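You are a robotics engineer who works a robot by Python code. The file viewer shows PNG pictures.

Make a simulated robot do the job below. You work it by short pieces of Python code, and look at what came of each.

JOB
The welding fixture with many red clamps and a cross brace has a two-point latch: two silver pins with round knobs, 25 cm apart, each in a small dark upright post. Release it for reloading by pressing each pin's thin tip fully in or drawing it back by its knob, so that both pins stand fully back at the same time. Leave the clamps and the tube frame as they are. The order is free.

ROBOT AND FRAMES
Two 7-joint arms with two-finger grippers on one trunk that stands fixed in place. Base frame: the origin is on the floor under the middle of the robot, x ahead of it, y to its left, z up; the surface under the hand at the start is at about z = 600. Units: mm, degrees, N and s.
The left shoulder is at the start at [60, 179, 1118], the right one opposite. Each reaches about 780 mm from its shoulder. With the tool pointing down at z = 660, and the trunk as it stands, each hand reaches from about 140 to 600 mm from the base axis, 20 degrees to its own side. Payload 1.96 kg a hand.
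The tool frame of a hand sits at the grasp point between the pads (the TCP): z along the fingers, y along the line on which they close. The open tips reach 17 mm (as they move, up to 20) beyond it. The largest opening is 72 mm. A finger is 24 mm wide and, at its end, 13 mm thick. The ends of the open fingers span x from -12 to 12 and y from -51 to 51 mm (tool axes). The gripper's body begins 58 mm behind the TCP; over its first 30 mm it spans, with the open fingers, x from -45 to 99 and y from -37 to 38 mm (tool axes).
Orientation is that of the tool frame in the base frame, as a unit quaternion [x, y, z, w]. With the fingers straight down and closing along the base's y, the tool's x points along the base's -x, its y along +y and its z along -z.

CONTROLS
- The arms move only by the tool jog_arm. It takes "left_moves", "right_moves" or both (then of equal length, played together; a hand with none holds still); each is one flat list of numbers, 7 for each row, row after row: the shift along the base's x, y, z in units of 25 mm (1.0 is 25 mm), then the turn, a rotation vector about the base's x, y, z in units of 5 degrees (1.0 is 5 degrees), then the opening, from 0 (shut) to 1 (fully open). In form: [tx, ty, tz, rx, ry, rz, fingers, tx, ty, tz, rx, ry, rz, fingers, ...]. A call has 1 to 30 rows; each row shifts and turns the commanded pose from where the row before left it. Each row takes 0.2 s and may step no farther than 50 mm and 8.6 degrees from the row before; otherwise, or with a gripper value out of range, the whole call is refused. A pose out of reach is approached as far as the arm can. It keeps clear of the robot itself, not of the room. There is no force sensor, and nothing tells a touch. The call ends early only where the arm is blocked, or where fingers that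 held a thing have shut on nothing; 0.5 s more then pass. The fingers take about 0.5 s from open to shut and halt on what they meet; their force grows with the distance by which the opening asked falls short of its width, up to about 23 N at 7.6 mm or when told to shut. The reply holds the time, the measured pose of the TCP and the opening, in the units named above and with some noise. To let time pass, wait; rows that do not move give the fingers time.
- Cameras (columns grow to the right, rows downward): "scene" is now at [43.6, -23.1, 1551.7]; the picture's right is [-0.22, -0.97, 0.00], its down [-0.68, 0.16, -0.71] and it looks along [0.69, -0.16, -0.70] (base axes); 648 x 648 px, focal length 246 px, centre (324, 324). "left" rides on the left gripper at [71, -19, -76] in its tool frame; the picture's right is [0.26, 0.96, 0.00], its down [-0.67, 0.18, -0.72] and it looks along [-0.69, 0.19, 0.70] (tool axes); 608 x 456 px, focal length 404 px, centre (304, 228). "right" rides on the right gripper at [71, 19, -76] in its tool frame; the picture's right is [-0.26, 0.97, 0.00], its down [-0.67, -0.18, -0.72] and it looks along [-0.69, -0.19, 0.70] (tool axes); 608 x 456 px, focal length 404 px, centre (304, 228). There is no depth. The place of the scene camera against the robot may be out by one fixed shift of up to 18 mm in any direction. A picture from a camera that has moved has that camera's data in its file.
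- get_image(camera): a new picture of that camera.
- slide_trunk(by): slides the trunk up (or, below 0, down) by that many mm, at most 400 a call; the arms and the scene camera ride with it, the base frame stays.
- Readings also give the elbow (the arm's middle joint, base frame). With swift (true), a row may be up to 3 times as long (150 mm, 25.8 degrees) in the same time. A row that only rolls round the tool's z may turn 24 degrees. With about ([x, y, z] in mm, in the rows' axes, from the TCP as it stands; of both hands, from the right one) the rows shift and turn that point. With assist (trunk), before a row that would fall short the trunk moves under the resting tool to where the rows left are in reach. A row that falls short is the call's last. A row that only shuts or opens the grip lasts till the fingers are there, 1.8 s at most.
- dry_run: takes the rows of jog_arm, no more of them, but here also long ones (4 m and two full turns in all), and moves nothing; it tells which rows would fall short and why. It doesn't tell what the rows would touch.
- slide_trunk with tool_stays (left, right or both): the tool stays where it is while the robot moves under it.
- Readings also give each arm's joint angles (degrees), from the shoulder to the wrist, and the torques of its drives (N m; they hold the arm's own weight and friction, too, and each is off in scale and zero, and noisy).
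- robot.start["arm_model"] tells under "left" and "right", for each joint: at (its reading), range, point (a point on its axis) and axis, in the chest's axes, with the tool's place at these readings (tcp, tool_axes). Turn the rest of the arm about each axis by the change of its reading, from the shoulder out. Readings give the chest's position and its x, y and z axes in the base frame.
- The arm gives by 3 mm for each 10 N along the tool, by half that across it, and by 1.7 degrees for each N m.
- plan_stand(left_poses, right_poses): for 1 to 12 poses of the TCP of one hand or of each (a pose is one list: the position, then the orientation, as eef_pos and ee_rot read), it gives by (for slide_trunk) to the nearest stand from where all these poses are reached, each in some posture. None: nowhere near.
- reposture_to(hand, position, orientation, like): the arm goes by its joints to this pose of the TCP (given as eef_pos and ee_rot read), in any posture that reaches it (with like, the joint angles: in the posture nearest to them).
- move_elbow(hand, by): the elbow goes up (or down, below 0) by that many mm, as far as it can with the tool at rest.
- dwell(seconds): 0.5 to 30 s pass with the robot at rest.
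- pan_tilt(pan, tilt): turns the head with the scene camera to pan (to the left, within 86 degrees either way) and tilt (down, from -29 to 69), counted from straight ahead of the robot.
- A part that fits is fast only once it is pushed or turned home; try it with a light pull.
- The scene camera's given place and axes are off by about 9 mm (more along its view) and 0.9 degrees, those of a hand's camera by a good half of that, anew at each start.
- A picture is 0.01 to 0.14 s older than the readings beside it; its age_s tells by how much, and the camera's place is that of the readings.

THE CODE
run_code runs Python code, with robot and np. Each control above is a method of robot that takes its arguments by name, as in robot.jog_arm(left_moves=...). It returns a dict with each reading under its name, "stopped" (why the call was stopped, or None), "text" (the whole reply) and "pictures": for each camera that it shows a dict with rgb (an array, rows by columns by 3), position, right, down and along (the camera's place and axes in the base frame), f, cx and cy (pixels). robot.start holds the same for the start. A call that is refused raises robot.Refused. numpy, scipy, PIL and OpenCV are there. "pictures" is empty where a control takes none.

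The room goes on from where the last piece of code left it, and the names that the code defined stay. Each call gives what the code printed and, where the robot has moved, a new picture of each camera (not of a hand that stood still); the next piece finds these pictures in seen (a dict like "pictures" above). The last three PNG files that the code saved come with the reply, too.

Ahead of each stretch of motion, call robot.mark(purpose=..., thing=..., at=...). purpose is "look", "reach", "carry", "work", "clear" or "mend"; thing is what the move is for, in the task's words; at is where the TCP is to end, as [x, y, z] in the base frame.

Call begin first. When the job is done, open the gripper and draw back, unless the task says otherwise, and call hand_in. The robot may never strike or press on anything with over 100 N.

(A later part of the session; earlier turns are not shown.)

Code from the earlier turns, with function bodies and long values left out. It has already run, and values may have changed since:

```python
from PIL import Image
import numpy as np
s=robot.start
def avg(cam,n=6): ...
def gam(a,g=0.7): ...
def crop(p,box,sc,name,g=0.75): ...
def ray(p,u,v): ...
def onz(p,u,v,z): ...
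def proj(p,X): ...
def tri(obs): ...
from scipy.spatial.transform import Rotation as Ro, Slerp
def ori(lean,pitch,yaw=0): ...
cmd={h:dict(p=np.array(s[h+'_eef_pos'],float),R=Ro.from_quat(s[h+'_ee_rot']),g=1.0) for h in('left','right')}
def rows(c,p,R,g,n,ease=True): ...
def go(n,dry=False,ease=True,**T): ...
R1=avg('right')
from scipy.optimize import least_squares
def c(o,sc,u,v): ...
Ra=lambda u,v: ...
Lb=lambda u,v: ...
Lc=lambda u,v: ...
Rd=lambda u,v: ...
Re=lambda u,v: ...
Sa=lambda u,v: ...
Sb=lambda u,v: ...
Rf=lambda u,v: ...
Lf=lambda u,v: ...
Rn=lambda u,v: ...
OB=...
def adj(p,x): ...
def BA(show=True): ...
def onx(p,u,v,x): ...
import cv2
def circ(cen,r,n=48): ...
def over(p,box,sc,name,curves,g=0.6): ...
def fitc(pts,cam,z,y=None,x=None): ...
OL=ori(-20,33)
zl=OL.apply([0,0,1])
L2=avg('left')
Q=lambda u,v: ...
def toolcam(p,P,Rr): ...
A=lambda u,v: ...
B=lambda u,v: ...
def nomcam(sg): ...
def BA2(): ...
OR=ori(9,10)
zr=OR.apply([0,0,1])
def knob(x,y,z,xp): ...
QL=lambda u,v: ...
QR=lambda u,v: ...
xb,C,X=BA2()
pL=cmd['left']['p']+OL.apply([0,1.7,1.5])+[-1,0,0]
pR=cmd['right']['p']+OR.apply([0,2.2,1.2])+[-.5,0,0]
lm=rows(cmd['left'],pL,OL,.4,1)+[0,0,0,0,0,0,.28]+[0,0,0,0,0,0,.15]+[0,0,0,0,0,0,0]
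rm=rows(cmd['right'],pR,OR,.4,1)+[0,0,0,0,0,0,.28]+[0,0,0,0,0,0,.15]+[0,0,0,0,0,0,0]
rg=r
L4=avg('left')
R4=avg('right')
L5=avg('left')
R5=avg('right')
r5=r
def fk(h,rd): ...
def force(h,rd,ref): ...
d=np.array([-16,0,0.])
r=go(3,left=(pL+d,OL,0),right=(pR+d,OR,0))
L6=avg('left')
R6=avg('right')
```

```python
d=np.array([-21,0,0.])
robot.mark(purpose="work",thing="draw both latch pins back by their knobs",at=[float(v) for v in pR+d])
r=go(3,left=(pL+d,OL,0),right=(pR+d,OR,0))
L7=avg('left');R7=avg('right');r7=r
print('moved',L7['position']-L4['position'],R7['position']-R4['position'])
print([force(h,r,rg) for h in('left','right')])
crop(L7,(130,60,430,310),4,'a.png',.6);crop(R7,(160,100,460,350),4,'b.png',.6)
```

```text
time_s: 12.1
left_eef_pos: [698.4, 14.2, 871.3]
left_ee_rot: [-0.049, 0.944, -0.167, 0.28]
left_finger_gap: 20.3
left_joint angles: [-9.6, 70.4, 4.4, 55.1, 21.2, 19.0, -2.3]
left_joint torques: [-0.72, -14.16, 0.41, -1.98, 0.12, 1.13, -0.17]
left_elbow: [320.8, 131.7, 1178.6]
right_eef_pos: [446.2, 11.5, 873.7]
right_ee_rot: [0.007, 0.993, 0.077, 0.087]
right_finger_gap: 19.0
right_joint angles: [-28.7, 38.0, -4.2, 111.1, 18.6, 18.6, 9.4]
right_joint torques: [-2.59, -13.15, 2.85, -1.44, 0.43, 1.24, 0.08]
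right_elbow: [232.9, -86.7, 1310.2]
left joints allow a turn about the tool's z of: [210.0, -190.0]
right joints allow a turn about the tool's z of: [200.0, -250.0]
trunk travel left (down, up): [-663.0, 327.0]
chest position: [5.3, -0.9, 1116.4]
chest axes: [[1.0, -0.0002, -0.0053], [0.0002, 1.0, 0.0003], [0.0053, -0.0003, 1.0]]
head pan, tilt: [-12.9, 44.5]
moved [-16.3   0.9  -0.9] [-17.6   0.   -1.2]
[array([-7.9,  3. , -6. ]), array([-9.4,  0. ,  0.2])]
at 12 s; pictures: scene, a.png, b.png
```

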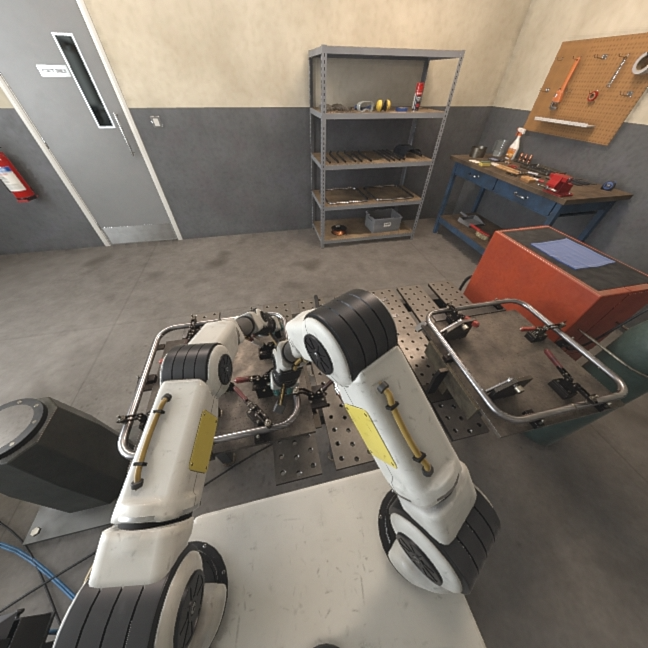

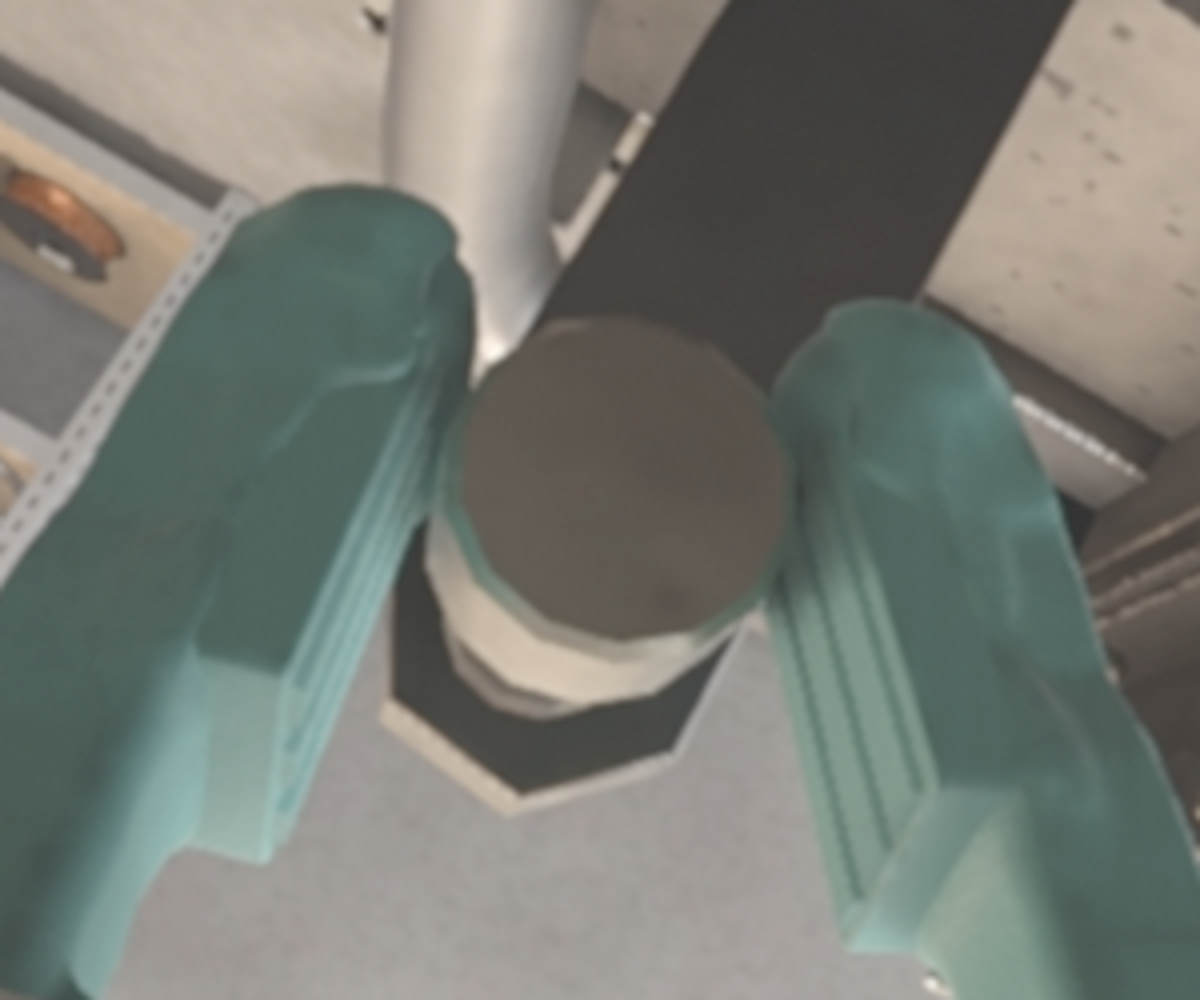

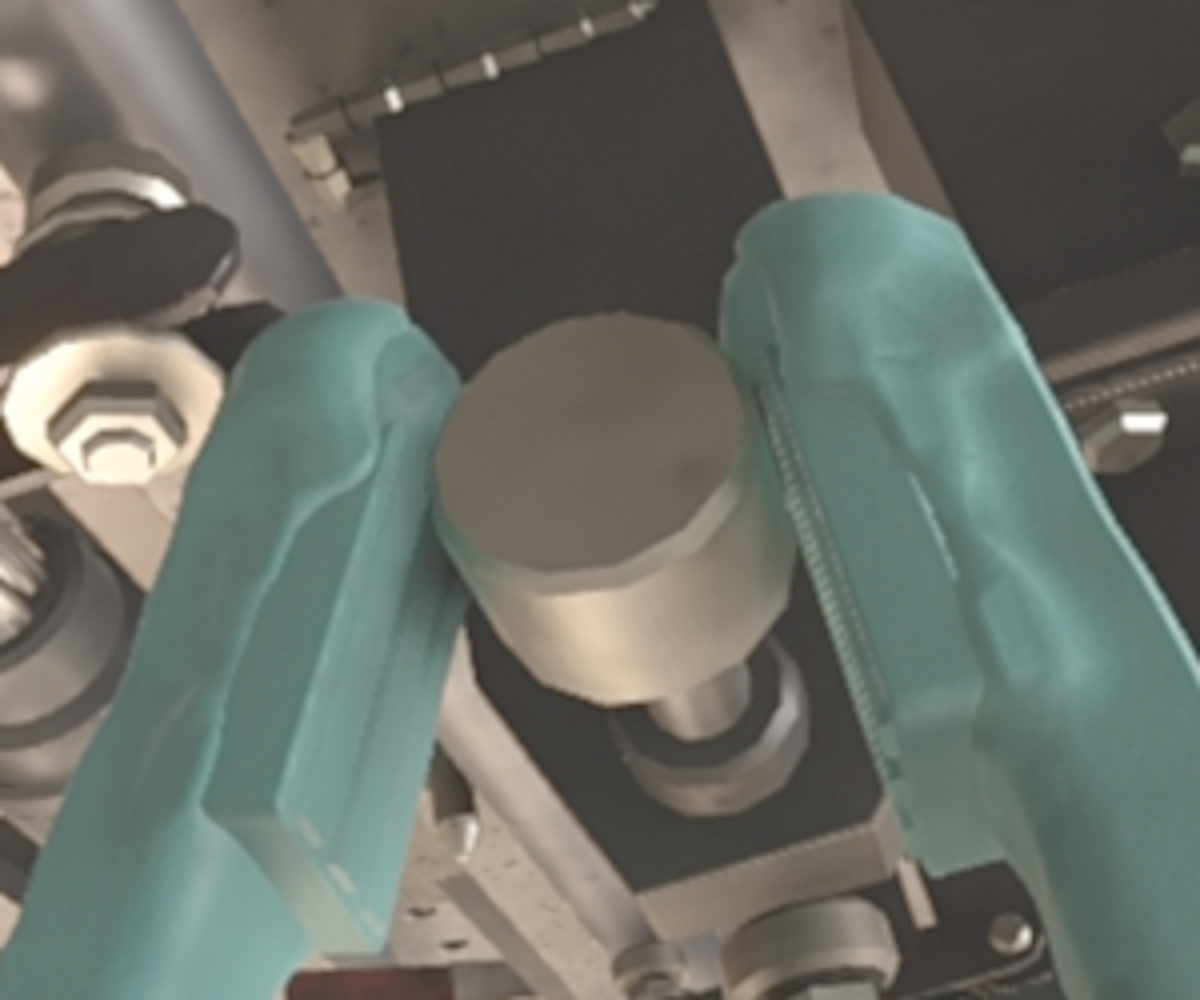

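```python
d=np.array([-24.5,0,0.])
robot.mark(purpose="work",thing="hold both latch pins fully back against their stops",at=[float(v) for v in pR+d])
z=[0.]*7
r=robot.jog_arm(left_moves=rows(cmd['left'],pL+d,OL,0,2)+z*2,right_moves=rows(cmd['right'],pR+d,OR,0,2)+z*2);print(r['text'])
cmd['left']['p']=pL+d;cmd['right']['p']=pR+d
L8=avg('left');R8=avg('right');r8=r
print('moved',L8['position']-L4['position'],R8['position']-R4['position'])
print([force(h,r,rg) for h in('left','right')])
crop(L8,(130,60,430,310),4,'a.png',.6);crop(R8,(160,100,460,350),4,'b.png',.6)
```

```text
time_s: 13.1
left_eef_pos: [695.3, 12.8, 868.9]
left_ee_rot: [-0.048, 0.945, -0.164, 0.278]
left_finger_gap: 18.0
left_joint angles: [-9.6, 69.3, 4.7, 57.5, 21.2, 17.9, -2.6]
left_joint torques: [0.09, -19.51, -0.35, -5.26, 0.2, 0.3, -0.06]
left_elbow: [319.2, 133.0, 1178.6]
right_eef_pos: [445.7, 11.6, 873.4]
right_ee_rot: [0.007, 0.993, 0.077, 0.093]
right_finger_gap: 18.9
right_joint angles: [-29.0, 37.5, -4.2, 112.1, 18.7, 17.5, 9.6]
right_joint torques: [-3.67, -10.39, 4.99, 1.98, 0.47, 2.88, -0.04]
right_elbow: [229.3, -88.1, 1311.7]
left joints allow a turn about the tool's z of: [220.0, -200.0]
right joints allow a turn about the tool's z of: [200.0, -250.0]
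trunk travel left (down, up): [-663.0, 327.0]
chest position: [8.8, 0.3, 1117.6]
chest axes: [[1.0, -0.0002, -0.0076], [0.0002, 1.0, 0.0006], [0.0076, -0.0006, 1.0]]
head pan, tilt: [-12.9, 44.5]
moved [-21.3  -1.   -1.7] [-19.3   1.   -3.2]
[array([-8.4,  5.2,  2.8]), array([-17.9,   0.2,  -1.6])]
at 13 s; pictures: scene, left, a.png, b.png
```

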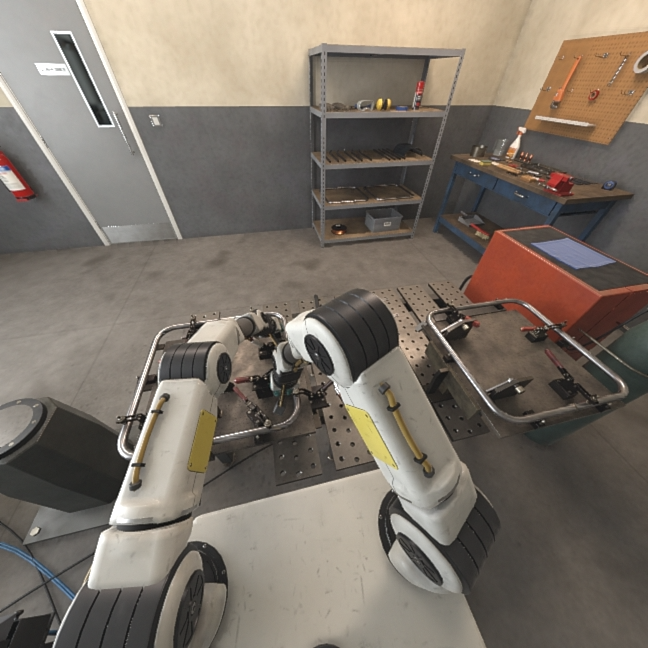

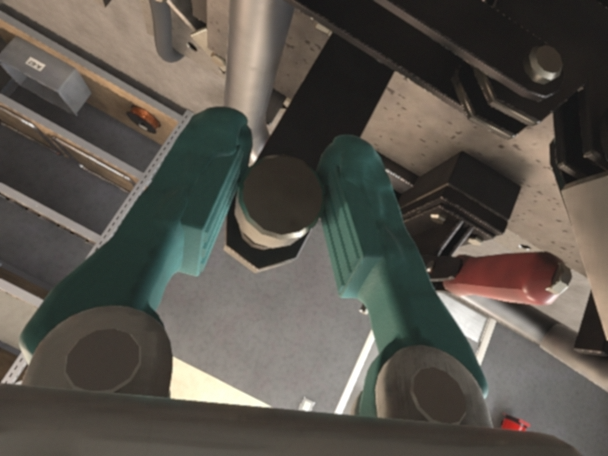

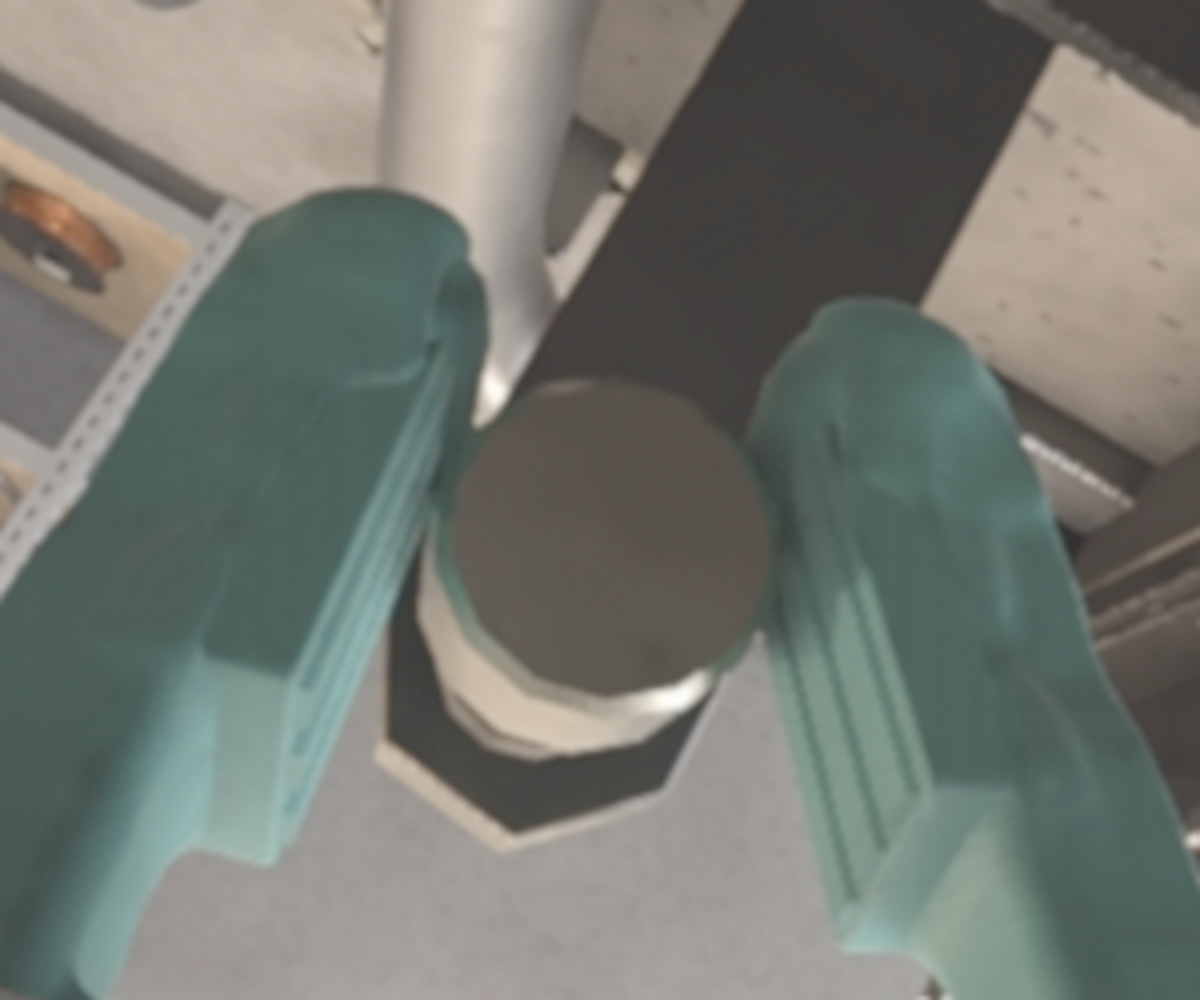

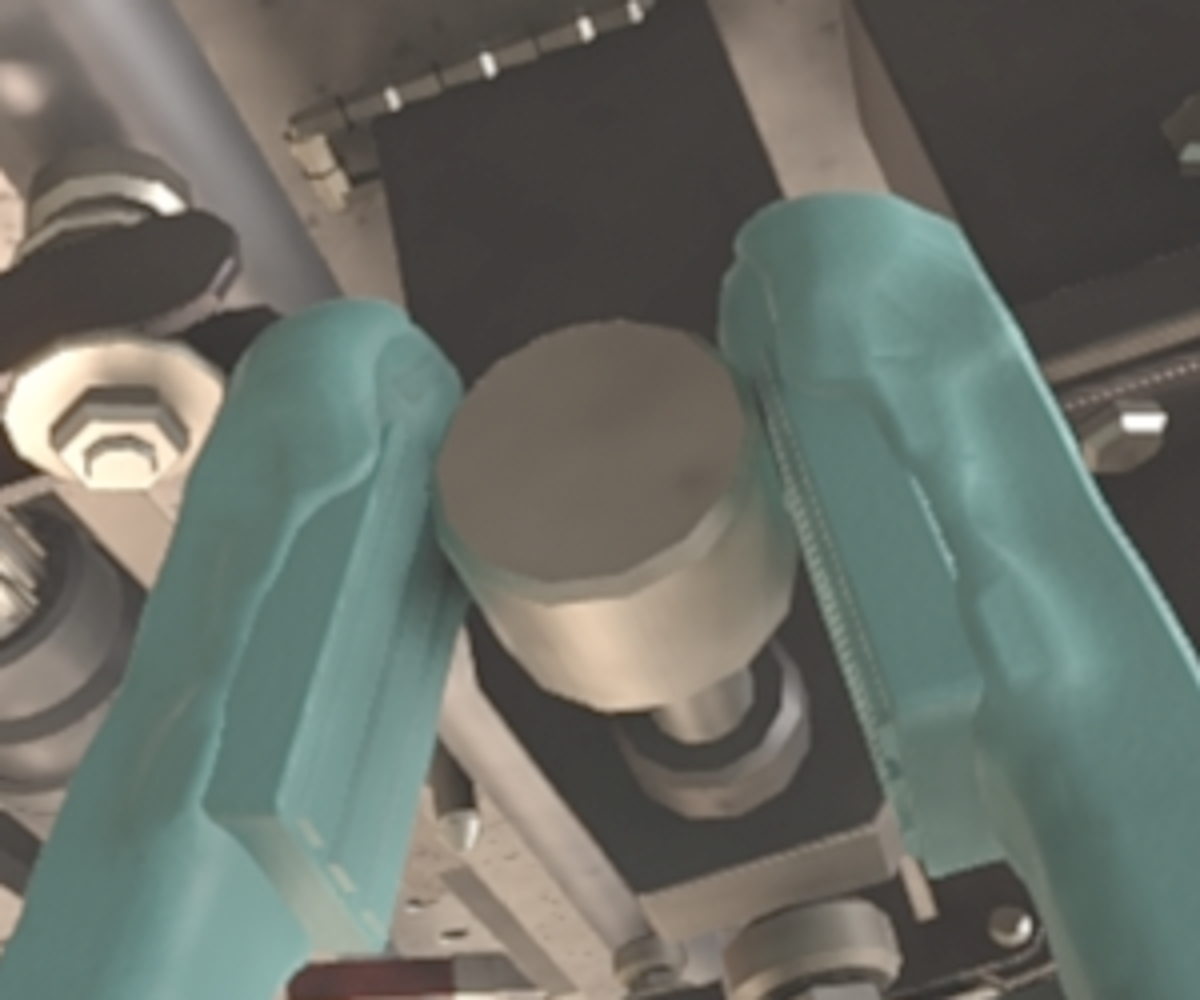

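```python
tL=cmd['left']['p']+[1.5,0,0];tR=cmd['right']['p']+[6,0,0]
robot.mark(purpose="clear",thing="let go of both latch pin knobs",at=[float(v) for v in tR])
tail=[0,0,0,0,0,0,.36]+[0,0,0,0,0,0,.47]
r=robot.jog_arm(left_moves=rows(cmd['left'],tL,OL,0,1)+tail,right_moves=rows(cmd['right'],tR,OR,0,1)+tail);print(r['text'])
cmd['left'].update(p=tL,g=.47);cmd['right'].update(p=tR,g=.47)
L9=avg('left');R9=avg('right');r9=r
crop(L9,(130,60,430,310),4,'a.png',.6);crop(R9,(160,100,460,350),4,'b.png',.6)
```

```text
time_s: 14.9
left_eef_pos: [692.1, 14.4, 871.6]
left_ee_rot: [-0.047, 0.944, -0.166, 0.281]
left_finger_gap: 33.9
left_joint angles: [-9.3, 69.6, 4.9, 56.9, 21.2, 18.1, -2.8]
left_joint torques: [-0.84, -18.37, 0.31, -6.69, 0.31, -0.64, -0.03]
left_elbow: [322.4, 131.7, 1179.7]
right_eef_pos: [445.9, 12.8, 873.4]
right_ee_rot: [0.008, 0.993, 0.077, 0.085]
right_finger_gap: 33.6
right_joint angles: [-28.4, 38.4, -4.0, 110.5, 18.7, 19.3, 9.4]
right_joint torques: [0.38, -13.83, 0.16, -4.37, 0.11, -0.21, -0.06]
right_elbow: [231.1, -88.1, 1307.5]
left joints allow a turn about the tool's z of: [220.0, -200.0]
right joints allow a turn about the tool's z of: [200.0, -250.0]
trunk travel left (down, up): [-663.0, 327.0]
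chest position: [2.7, 0.5, 1117.1]
chest axes: [[1.0, 0.0, -0.0026], [0.0, 1.0, -0.0002], [0.0026, 0.0002, 1.0]]
head pan, tilt: [-12.9, 44.5]
at 15 s; pictures: scene, right, left, a.png, b.png
```

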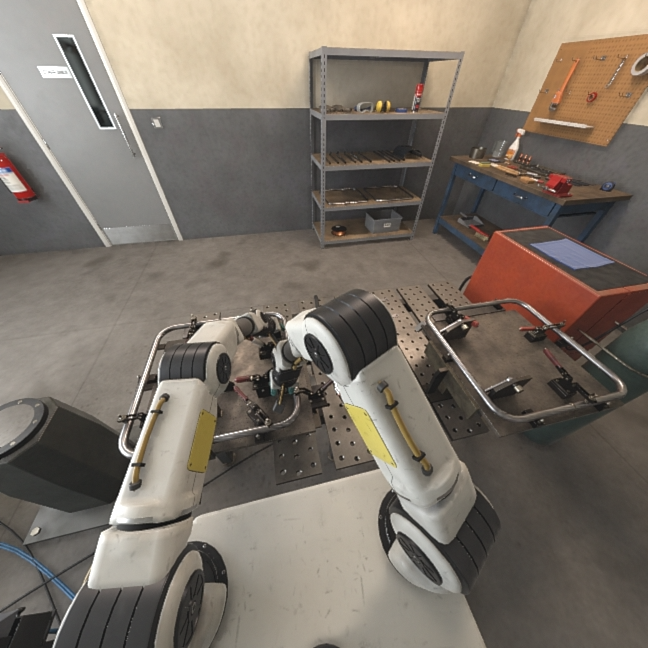

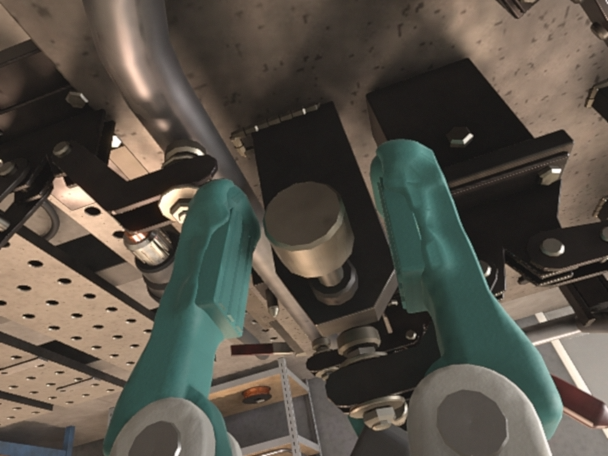

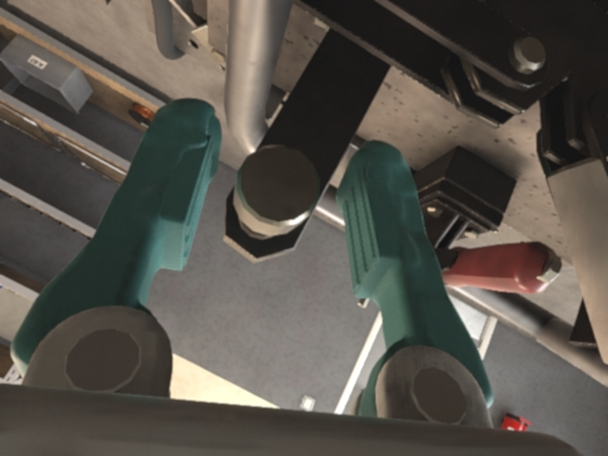

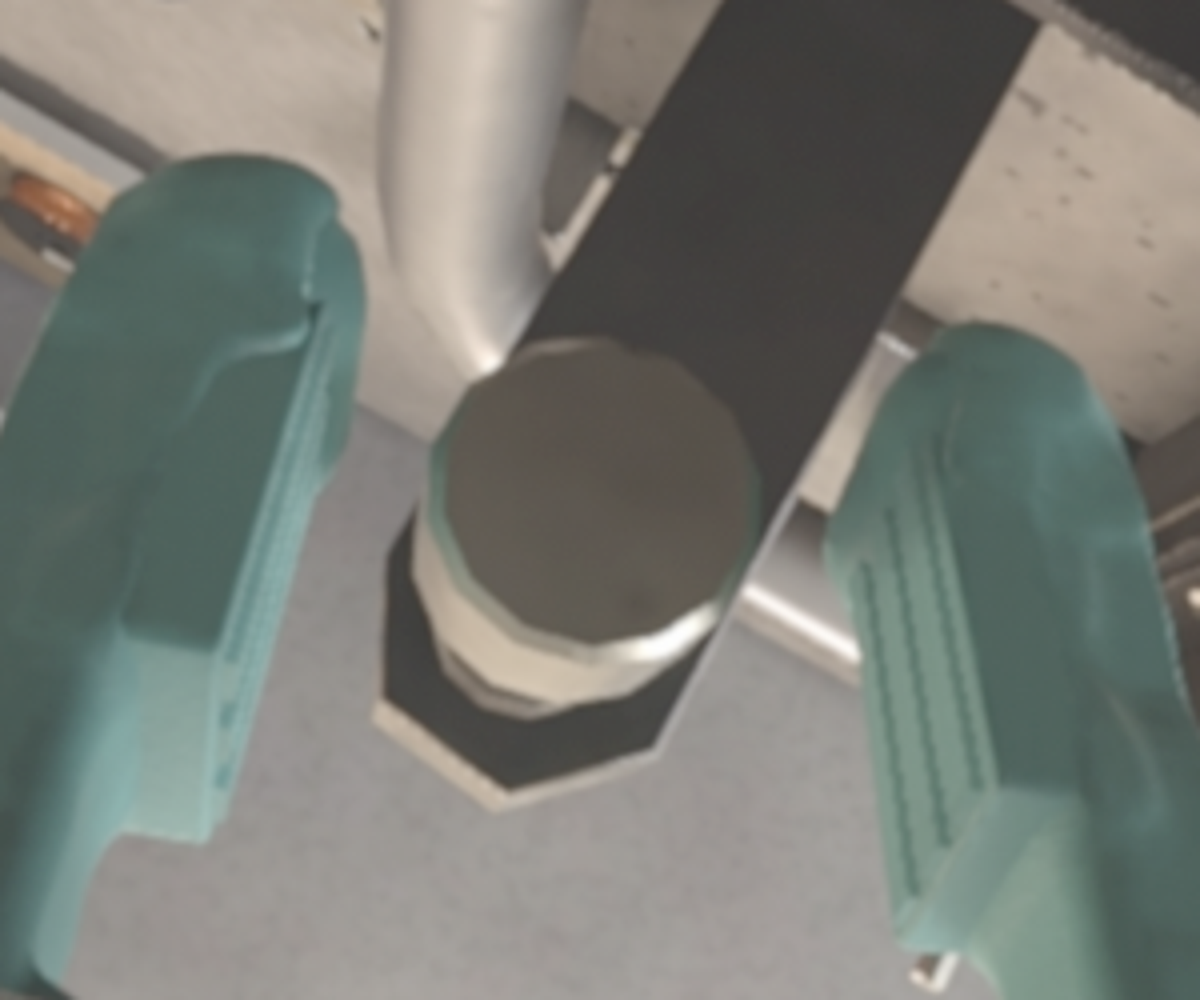

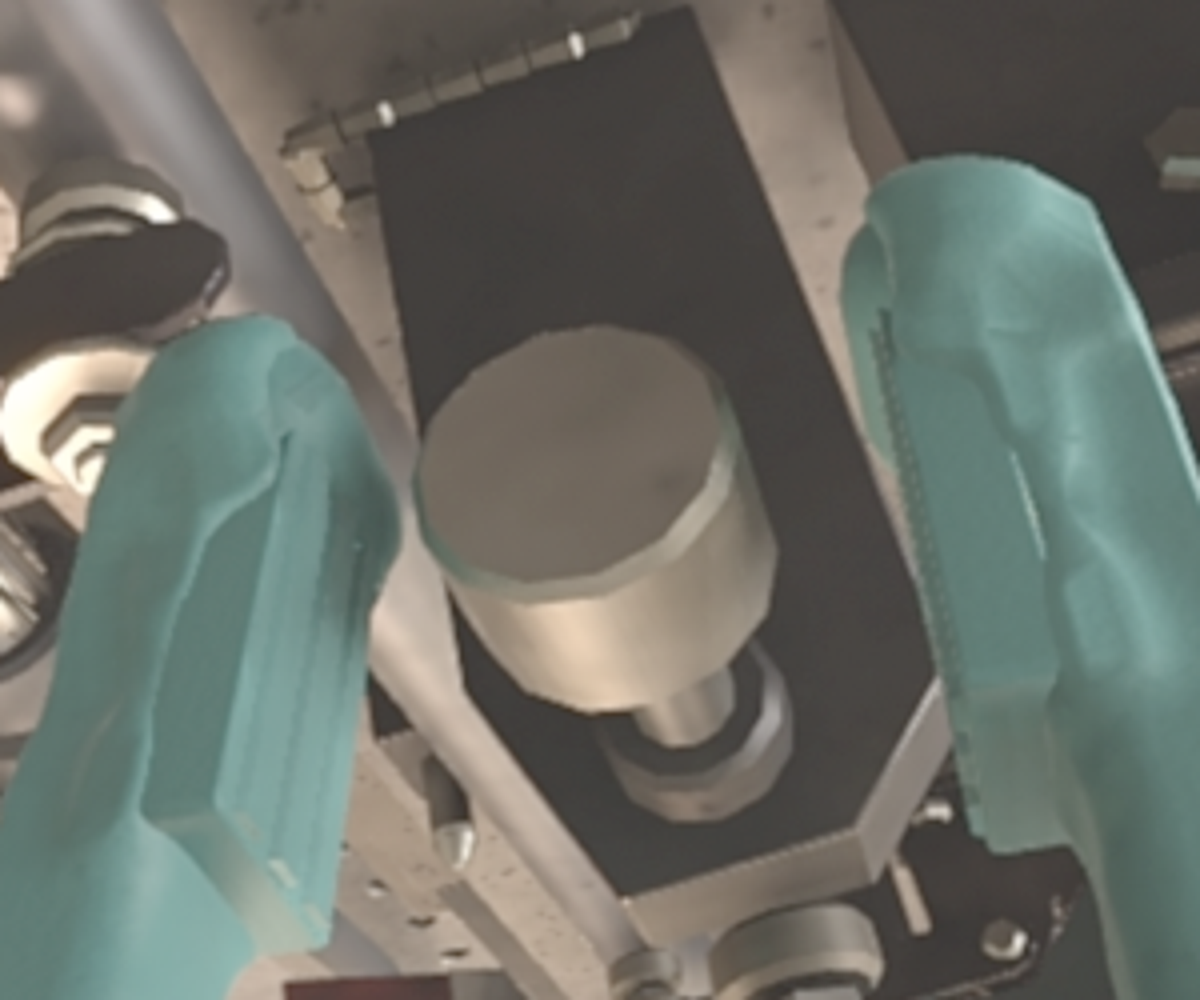

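```python
eL=np.array([575,90,1000.]);eR=np.array([400,-60,1000.]);EL=ori(-15,15);ER=ori(20,8)
def path(c0,z,e,E):
    m=dict(p=c0['p']-45*z,R=c0['R'],g=c0['g'])
    return rows(c0,m['p'],m['R'],m['g'],3,False)+rows(m,e,E,1.0,7,False)
lm=path(cmd['left'],zl,eL,EL);rm=path(cmd['right'],zr,eR,ER)
t=robot.dry_run(left_moves=lm,right_moves=rm)['text'];print(t)
assert 'every row' in t
robot.mark(purpose="clear",thing="hands clear of the released latch",at=[float(v) for v in eR])
r=robot.jog_arm(left_moves=lm,right_moves=rm);print(r['text'])
cmd['left']=dict(p=eL,R=EL,g=1);cmd['right']=dict(p=eR,R=ER,g=1)
LA=avg('left');RA=avg('right');SA=avg('scene')
cl=adj(LA,xb[6:12]);cr=adj(RA,xb[12:18])
u,v=proj(cl,[712,11.7,870]).astype(int);over(cl,(u-60,v-60,u+60,v+60),8,'a.png',knob(708.8-17,11.7,869.7,735))
u,v=proj(cr,[460,11.6,871]).astype(int);over(cr,(u-70,v-70,u+70,v+70),7,'b.png',knob(455.8-17,11.6,871.1,482))
crop(SA,(100,280,360,500),4.5,'c.png',1)
```

```text
every row is in reach
time_s: 18.0
left_eef_pos: [575.0, 92.1, 1000.9]
left_ee_rot: [-0.017, 0.983, -0.13, 0.13]
left_finger_gap: 71.5
left_joint angles: [-2.4, 35.0, 3.4, 87.8, 17.0, 41.6, -4.3]
left_joint torques: [-0.64, -13.78, 0.34, -6.71, 0.44, -0.35, 0.01]
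left_elbow: [242.2, 169.4, 1318.0]
right_eef_pos: [397.7, -60.4, 1001.3]
right_ee_rot: [0.014, 0.983, 0.172, 0.069]
right_finger_gap: 71.6
right_joint angles: [-9.4, 8.3, 0.5, 127.9, 31.3, 36.0, -12.9]
right_joint torques: [0.62, -9.57, 0.47, -5.14, 0.35, 0.0, -0.07]
right_elbow: [135.0, -167.7, 1378.4]
left joints allow a turn about the tool's z of: [210.0, -200.0]
right joints allow a turn about the tool's z of: [190.0, -160.0]
trunk travel left (down, up): [-663.0, 327.0]
chest position: [1.0, 0.4, 1117.4]
chest axes: [[1.0, 0.0, -0.002], [0.0, 1.0, 0.0], [0.002, 0.0, 1.0]]
head pan, tilt: [-12.9, 44.5]
at 18 s; pictures: scene, right, left, a.png, b.png, c.png
```

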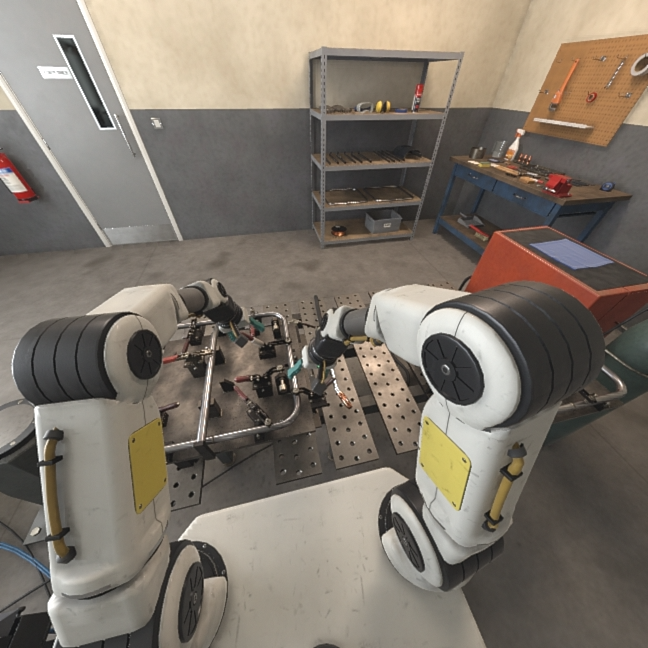

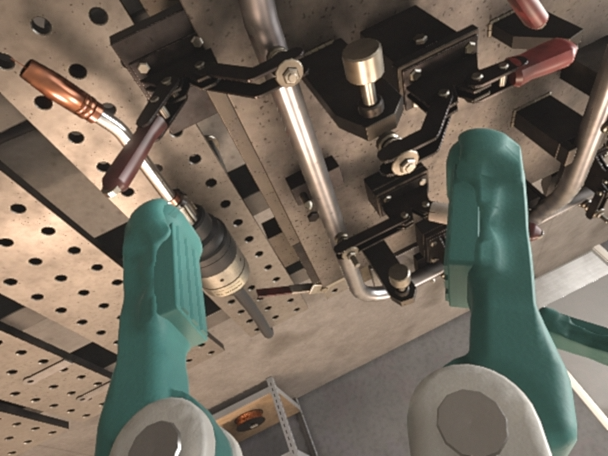

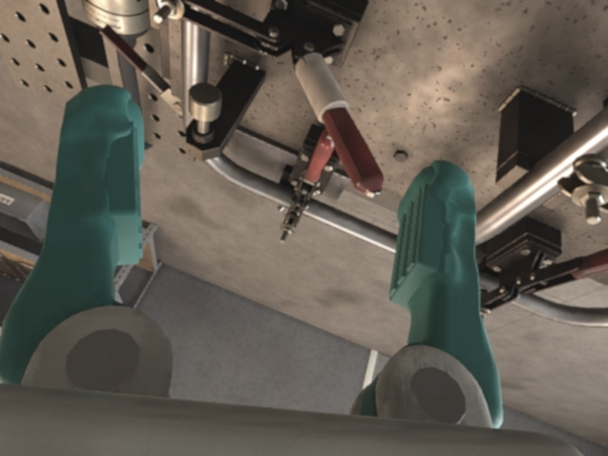

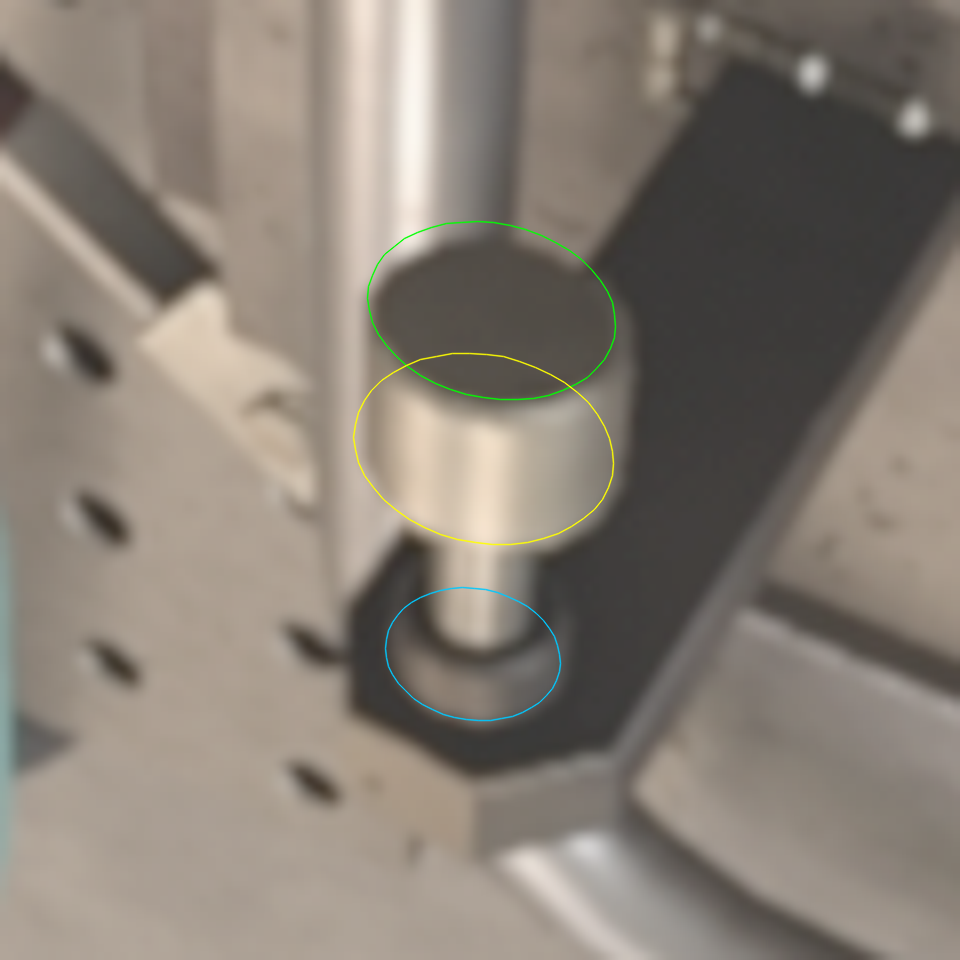

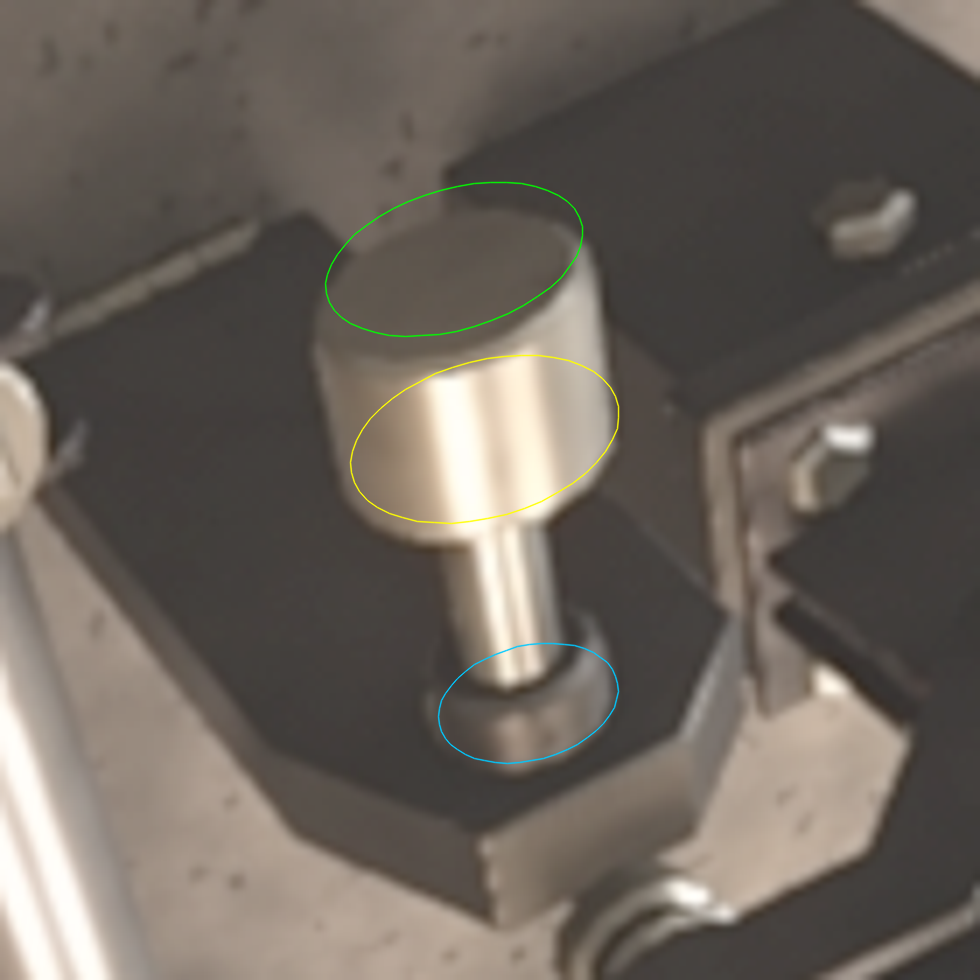

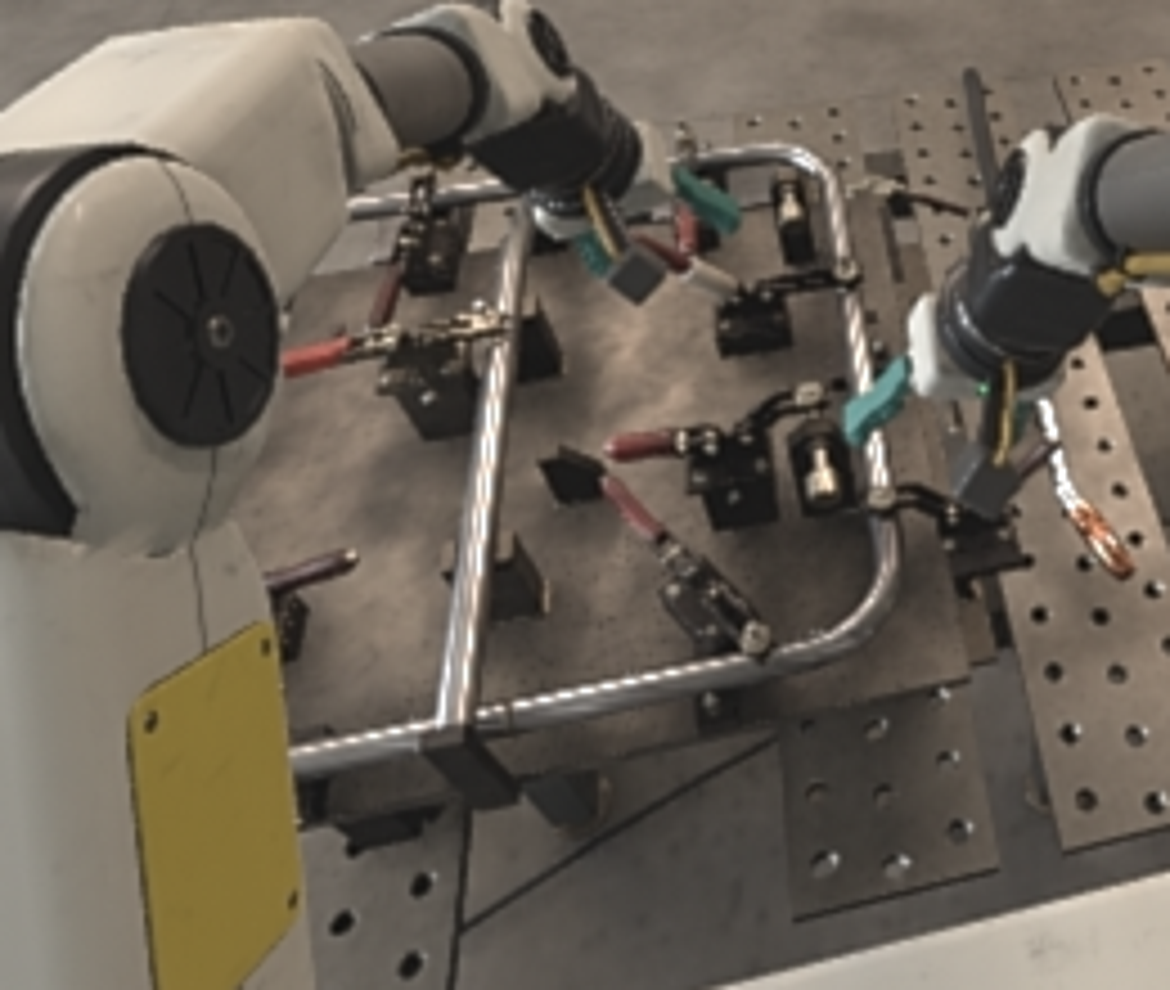

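```python
def trav(p,off,refs,face,uv):
    cc=adj(p,off);M=np.array([cc['right'],cc['down']]).T
    def f(q):
        c2=dict(cc);c2['position']=cc['position']+M@q[:2]
        return np.concatenate([proj(c2,X[n])-w for n,w in refs.items()]+[proj(c2,X[face]-[q[2],0,0])-uv])
    return round(least_squares(f,[0,0,15]).x[2],1)
Q2=lambda u,v:c((130,60),4,u,v)
u,v=proj(cl,[712,11.7,870]).astype(int);oa=(u-60,v-60)
u,v=proj(cr,[460,11.6,871]).astype(int);ob=(u-70,v-70)
print('near start',trav(R4,xb[12:18],{'nA':QR(581,812),'nB':QR(846,728)},'nface',QR(591,443)),
 'stop',trav(R8,xb[12:18],{'nA':QR(640,893),'nB':QR(876,822)},'nface',QR(593,453)),
 'open',trav(R9,xb[12:18],{'nA':QR(624,899),'nB':QR(860,827)},'nface',QR(572,453)),
 'now',trav(RA,xb[12:18],{'nA':c(ob,7,481,838),'nB':c(ob,7,678,737)},'nface',c(ob,7,452,283)),
 'start, far view',trav(R1,xb[12:18],{'nA':Rn(425,712),'nB':Rn(648,585)},'nface',Rn(380,283)))
print('far start',trav(L2,xb[6:12],{k:OB[k]['L2'] for k in('ptA','ptB','shB')},'fface',OB['fface']['L2']),
 'stop',trav(L8,xb[6:12],{'ptA':Q2(387,740),'ptB':Q2(515,835),'shB':Q2(663,787)},'fface',Q2(613,540)),
 'open',trav(L9,xb[6:12],{'ptA':Q2(384,697),'ptB':Q2(510,793),'shB':Q2(655,746)},'fface',Q2(598,494)),
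 'now',trav(LA,xb[6:12],{'ptA':c(oa,8,349,712),'ptB':c(oa,8,476,781),'shB':c(oa,8,612,750)},'fface',c(oa,8,497,322)))
```

```text
near start -0.1 stop 16.5 open 17.2 now 16.9 start, far view 0.3
far start 0.0 stop 18.1 open 16.6 now 16.3
at 18 s; pictures: none, as the robot has not moved
```

```python
from scipy.ndimage import map_coordinates, gaussian_filter
print('L4',trav(L4,xb[6:12],{'ptA':Q2(399,660),'ptB':Q2(551,773),'shB':Q2(719,721)},'fface',Q2(627,476)),
 'L5',trav(L5,xb[6:12],{'ptA':Q2(394,686),'ptB':Q2(531,787),'shB':Q2(690,741)},'fface',Q2(626,478)),
 'L6',trav(L6,xb[6:12],{'ptA':Q2(392,693),'ptB':Q2(524,792),'shB':Q2(679,748)},'fface',Q2(626,479)),
 'L7',trav(L7,xb[6:12],{'ptA':Q2(390,697),'ptB':Q2(520,797),'shB':Q2(673,752)},'fface',Q2(625,480)))
# rectify onto the post's face plane and the knob's face plane, with the camera re-seated on the post
def seat(p,refs):
    cc=adj(p,xb[6:12]);M=np.array([cc['right'],cc['down']]).T
    def mk(q):
        c2=dict(cc);c2['position']=cc['position']+M@q;return c2
    return mk(least_squares(lambda q:np.concatenate([proj(mk(q),X[n])-w for n,w in refs.items()]),[0,0]).x)
cams_={'L7':seat(L7,{'ptA':Q2(390,697),'ptB':Q2(520,797),'shB':Q2(673,752)}),'L8':seat(L8,{'ptA':Q2(387,740),'ptB':Q2(515,835),'shB':Q2(663,787)}),
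'L9':seat(L9,{'ptA':Q2(384,697),'ptB':Q2(510,793),'shB':Q2(655,746)}),'LA':seat(LA,{'ptA':c(oa,8,349,712),'ptB':c(oa,8,476,781),'shB':c(oa,8,612,750)})}
def rect(cc,x):
    yy,zz=np.meshgrid(np.linspace(31.7,-8.3,320),np.linspace(889.7,849.7,320));d=np.stack([0*yy+x,yy,zz],-1)-cc['position']
    w=d@cc['along'];u=cc['cx']+cc['f']*(d@cc['right'])/w-.5;v=cc['cy']+cc['f']*(d@cc['down'])/w-.5
    im=cv2.remap(gam(cc['rgb'],.55),u.astype('f4'),v.astype('f4'),cv2.INTER_CUBIC);im[::40,:]=(0,255,0);im[:,::40]=(0,255,0);return im
Image.fromarray(np.vstack([np.hstack([rect(cc,x) for cc in cams_.values()]) for x in (735.2,708.8-16.7)])).save('a.png')
print({k:np.round(cc['position'],1) for k,cc in cams_.items()})
```

```text
L4 1.1 L5 11.4 L6 15.2 L7 17.3
{'L7': array([600.5,  11.1, 902.5]), 'L8': array([595.2,  10.1, 900.9]), 'L9': array([593.8,  12.1, 903.4]), 'LA': array([ 489.1,   93. , 1062. ])}
at 18 s; pictures: a.png
```

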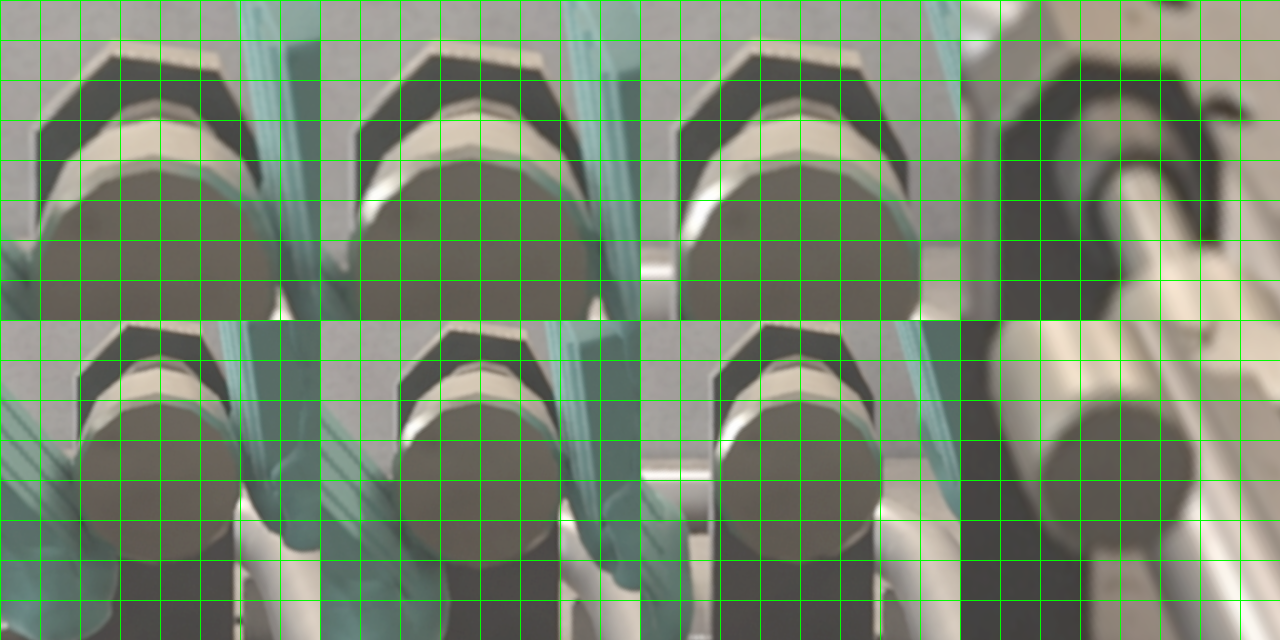

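Request:
hand_in()

```text
Handed in.
```

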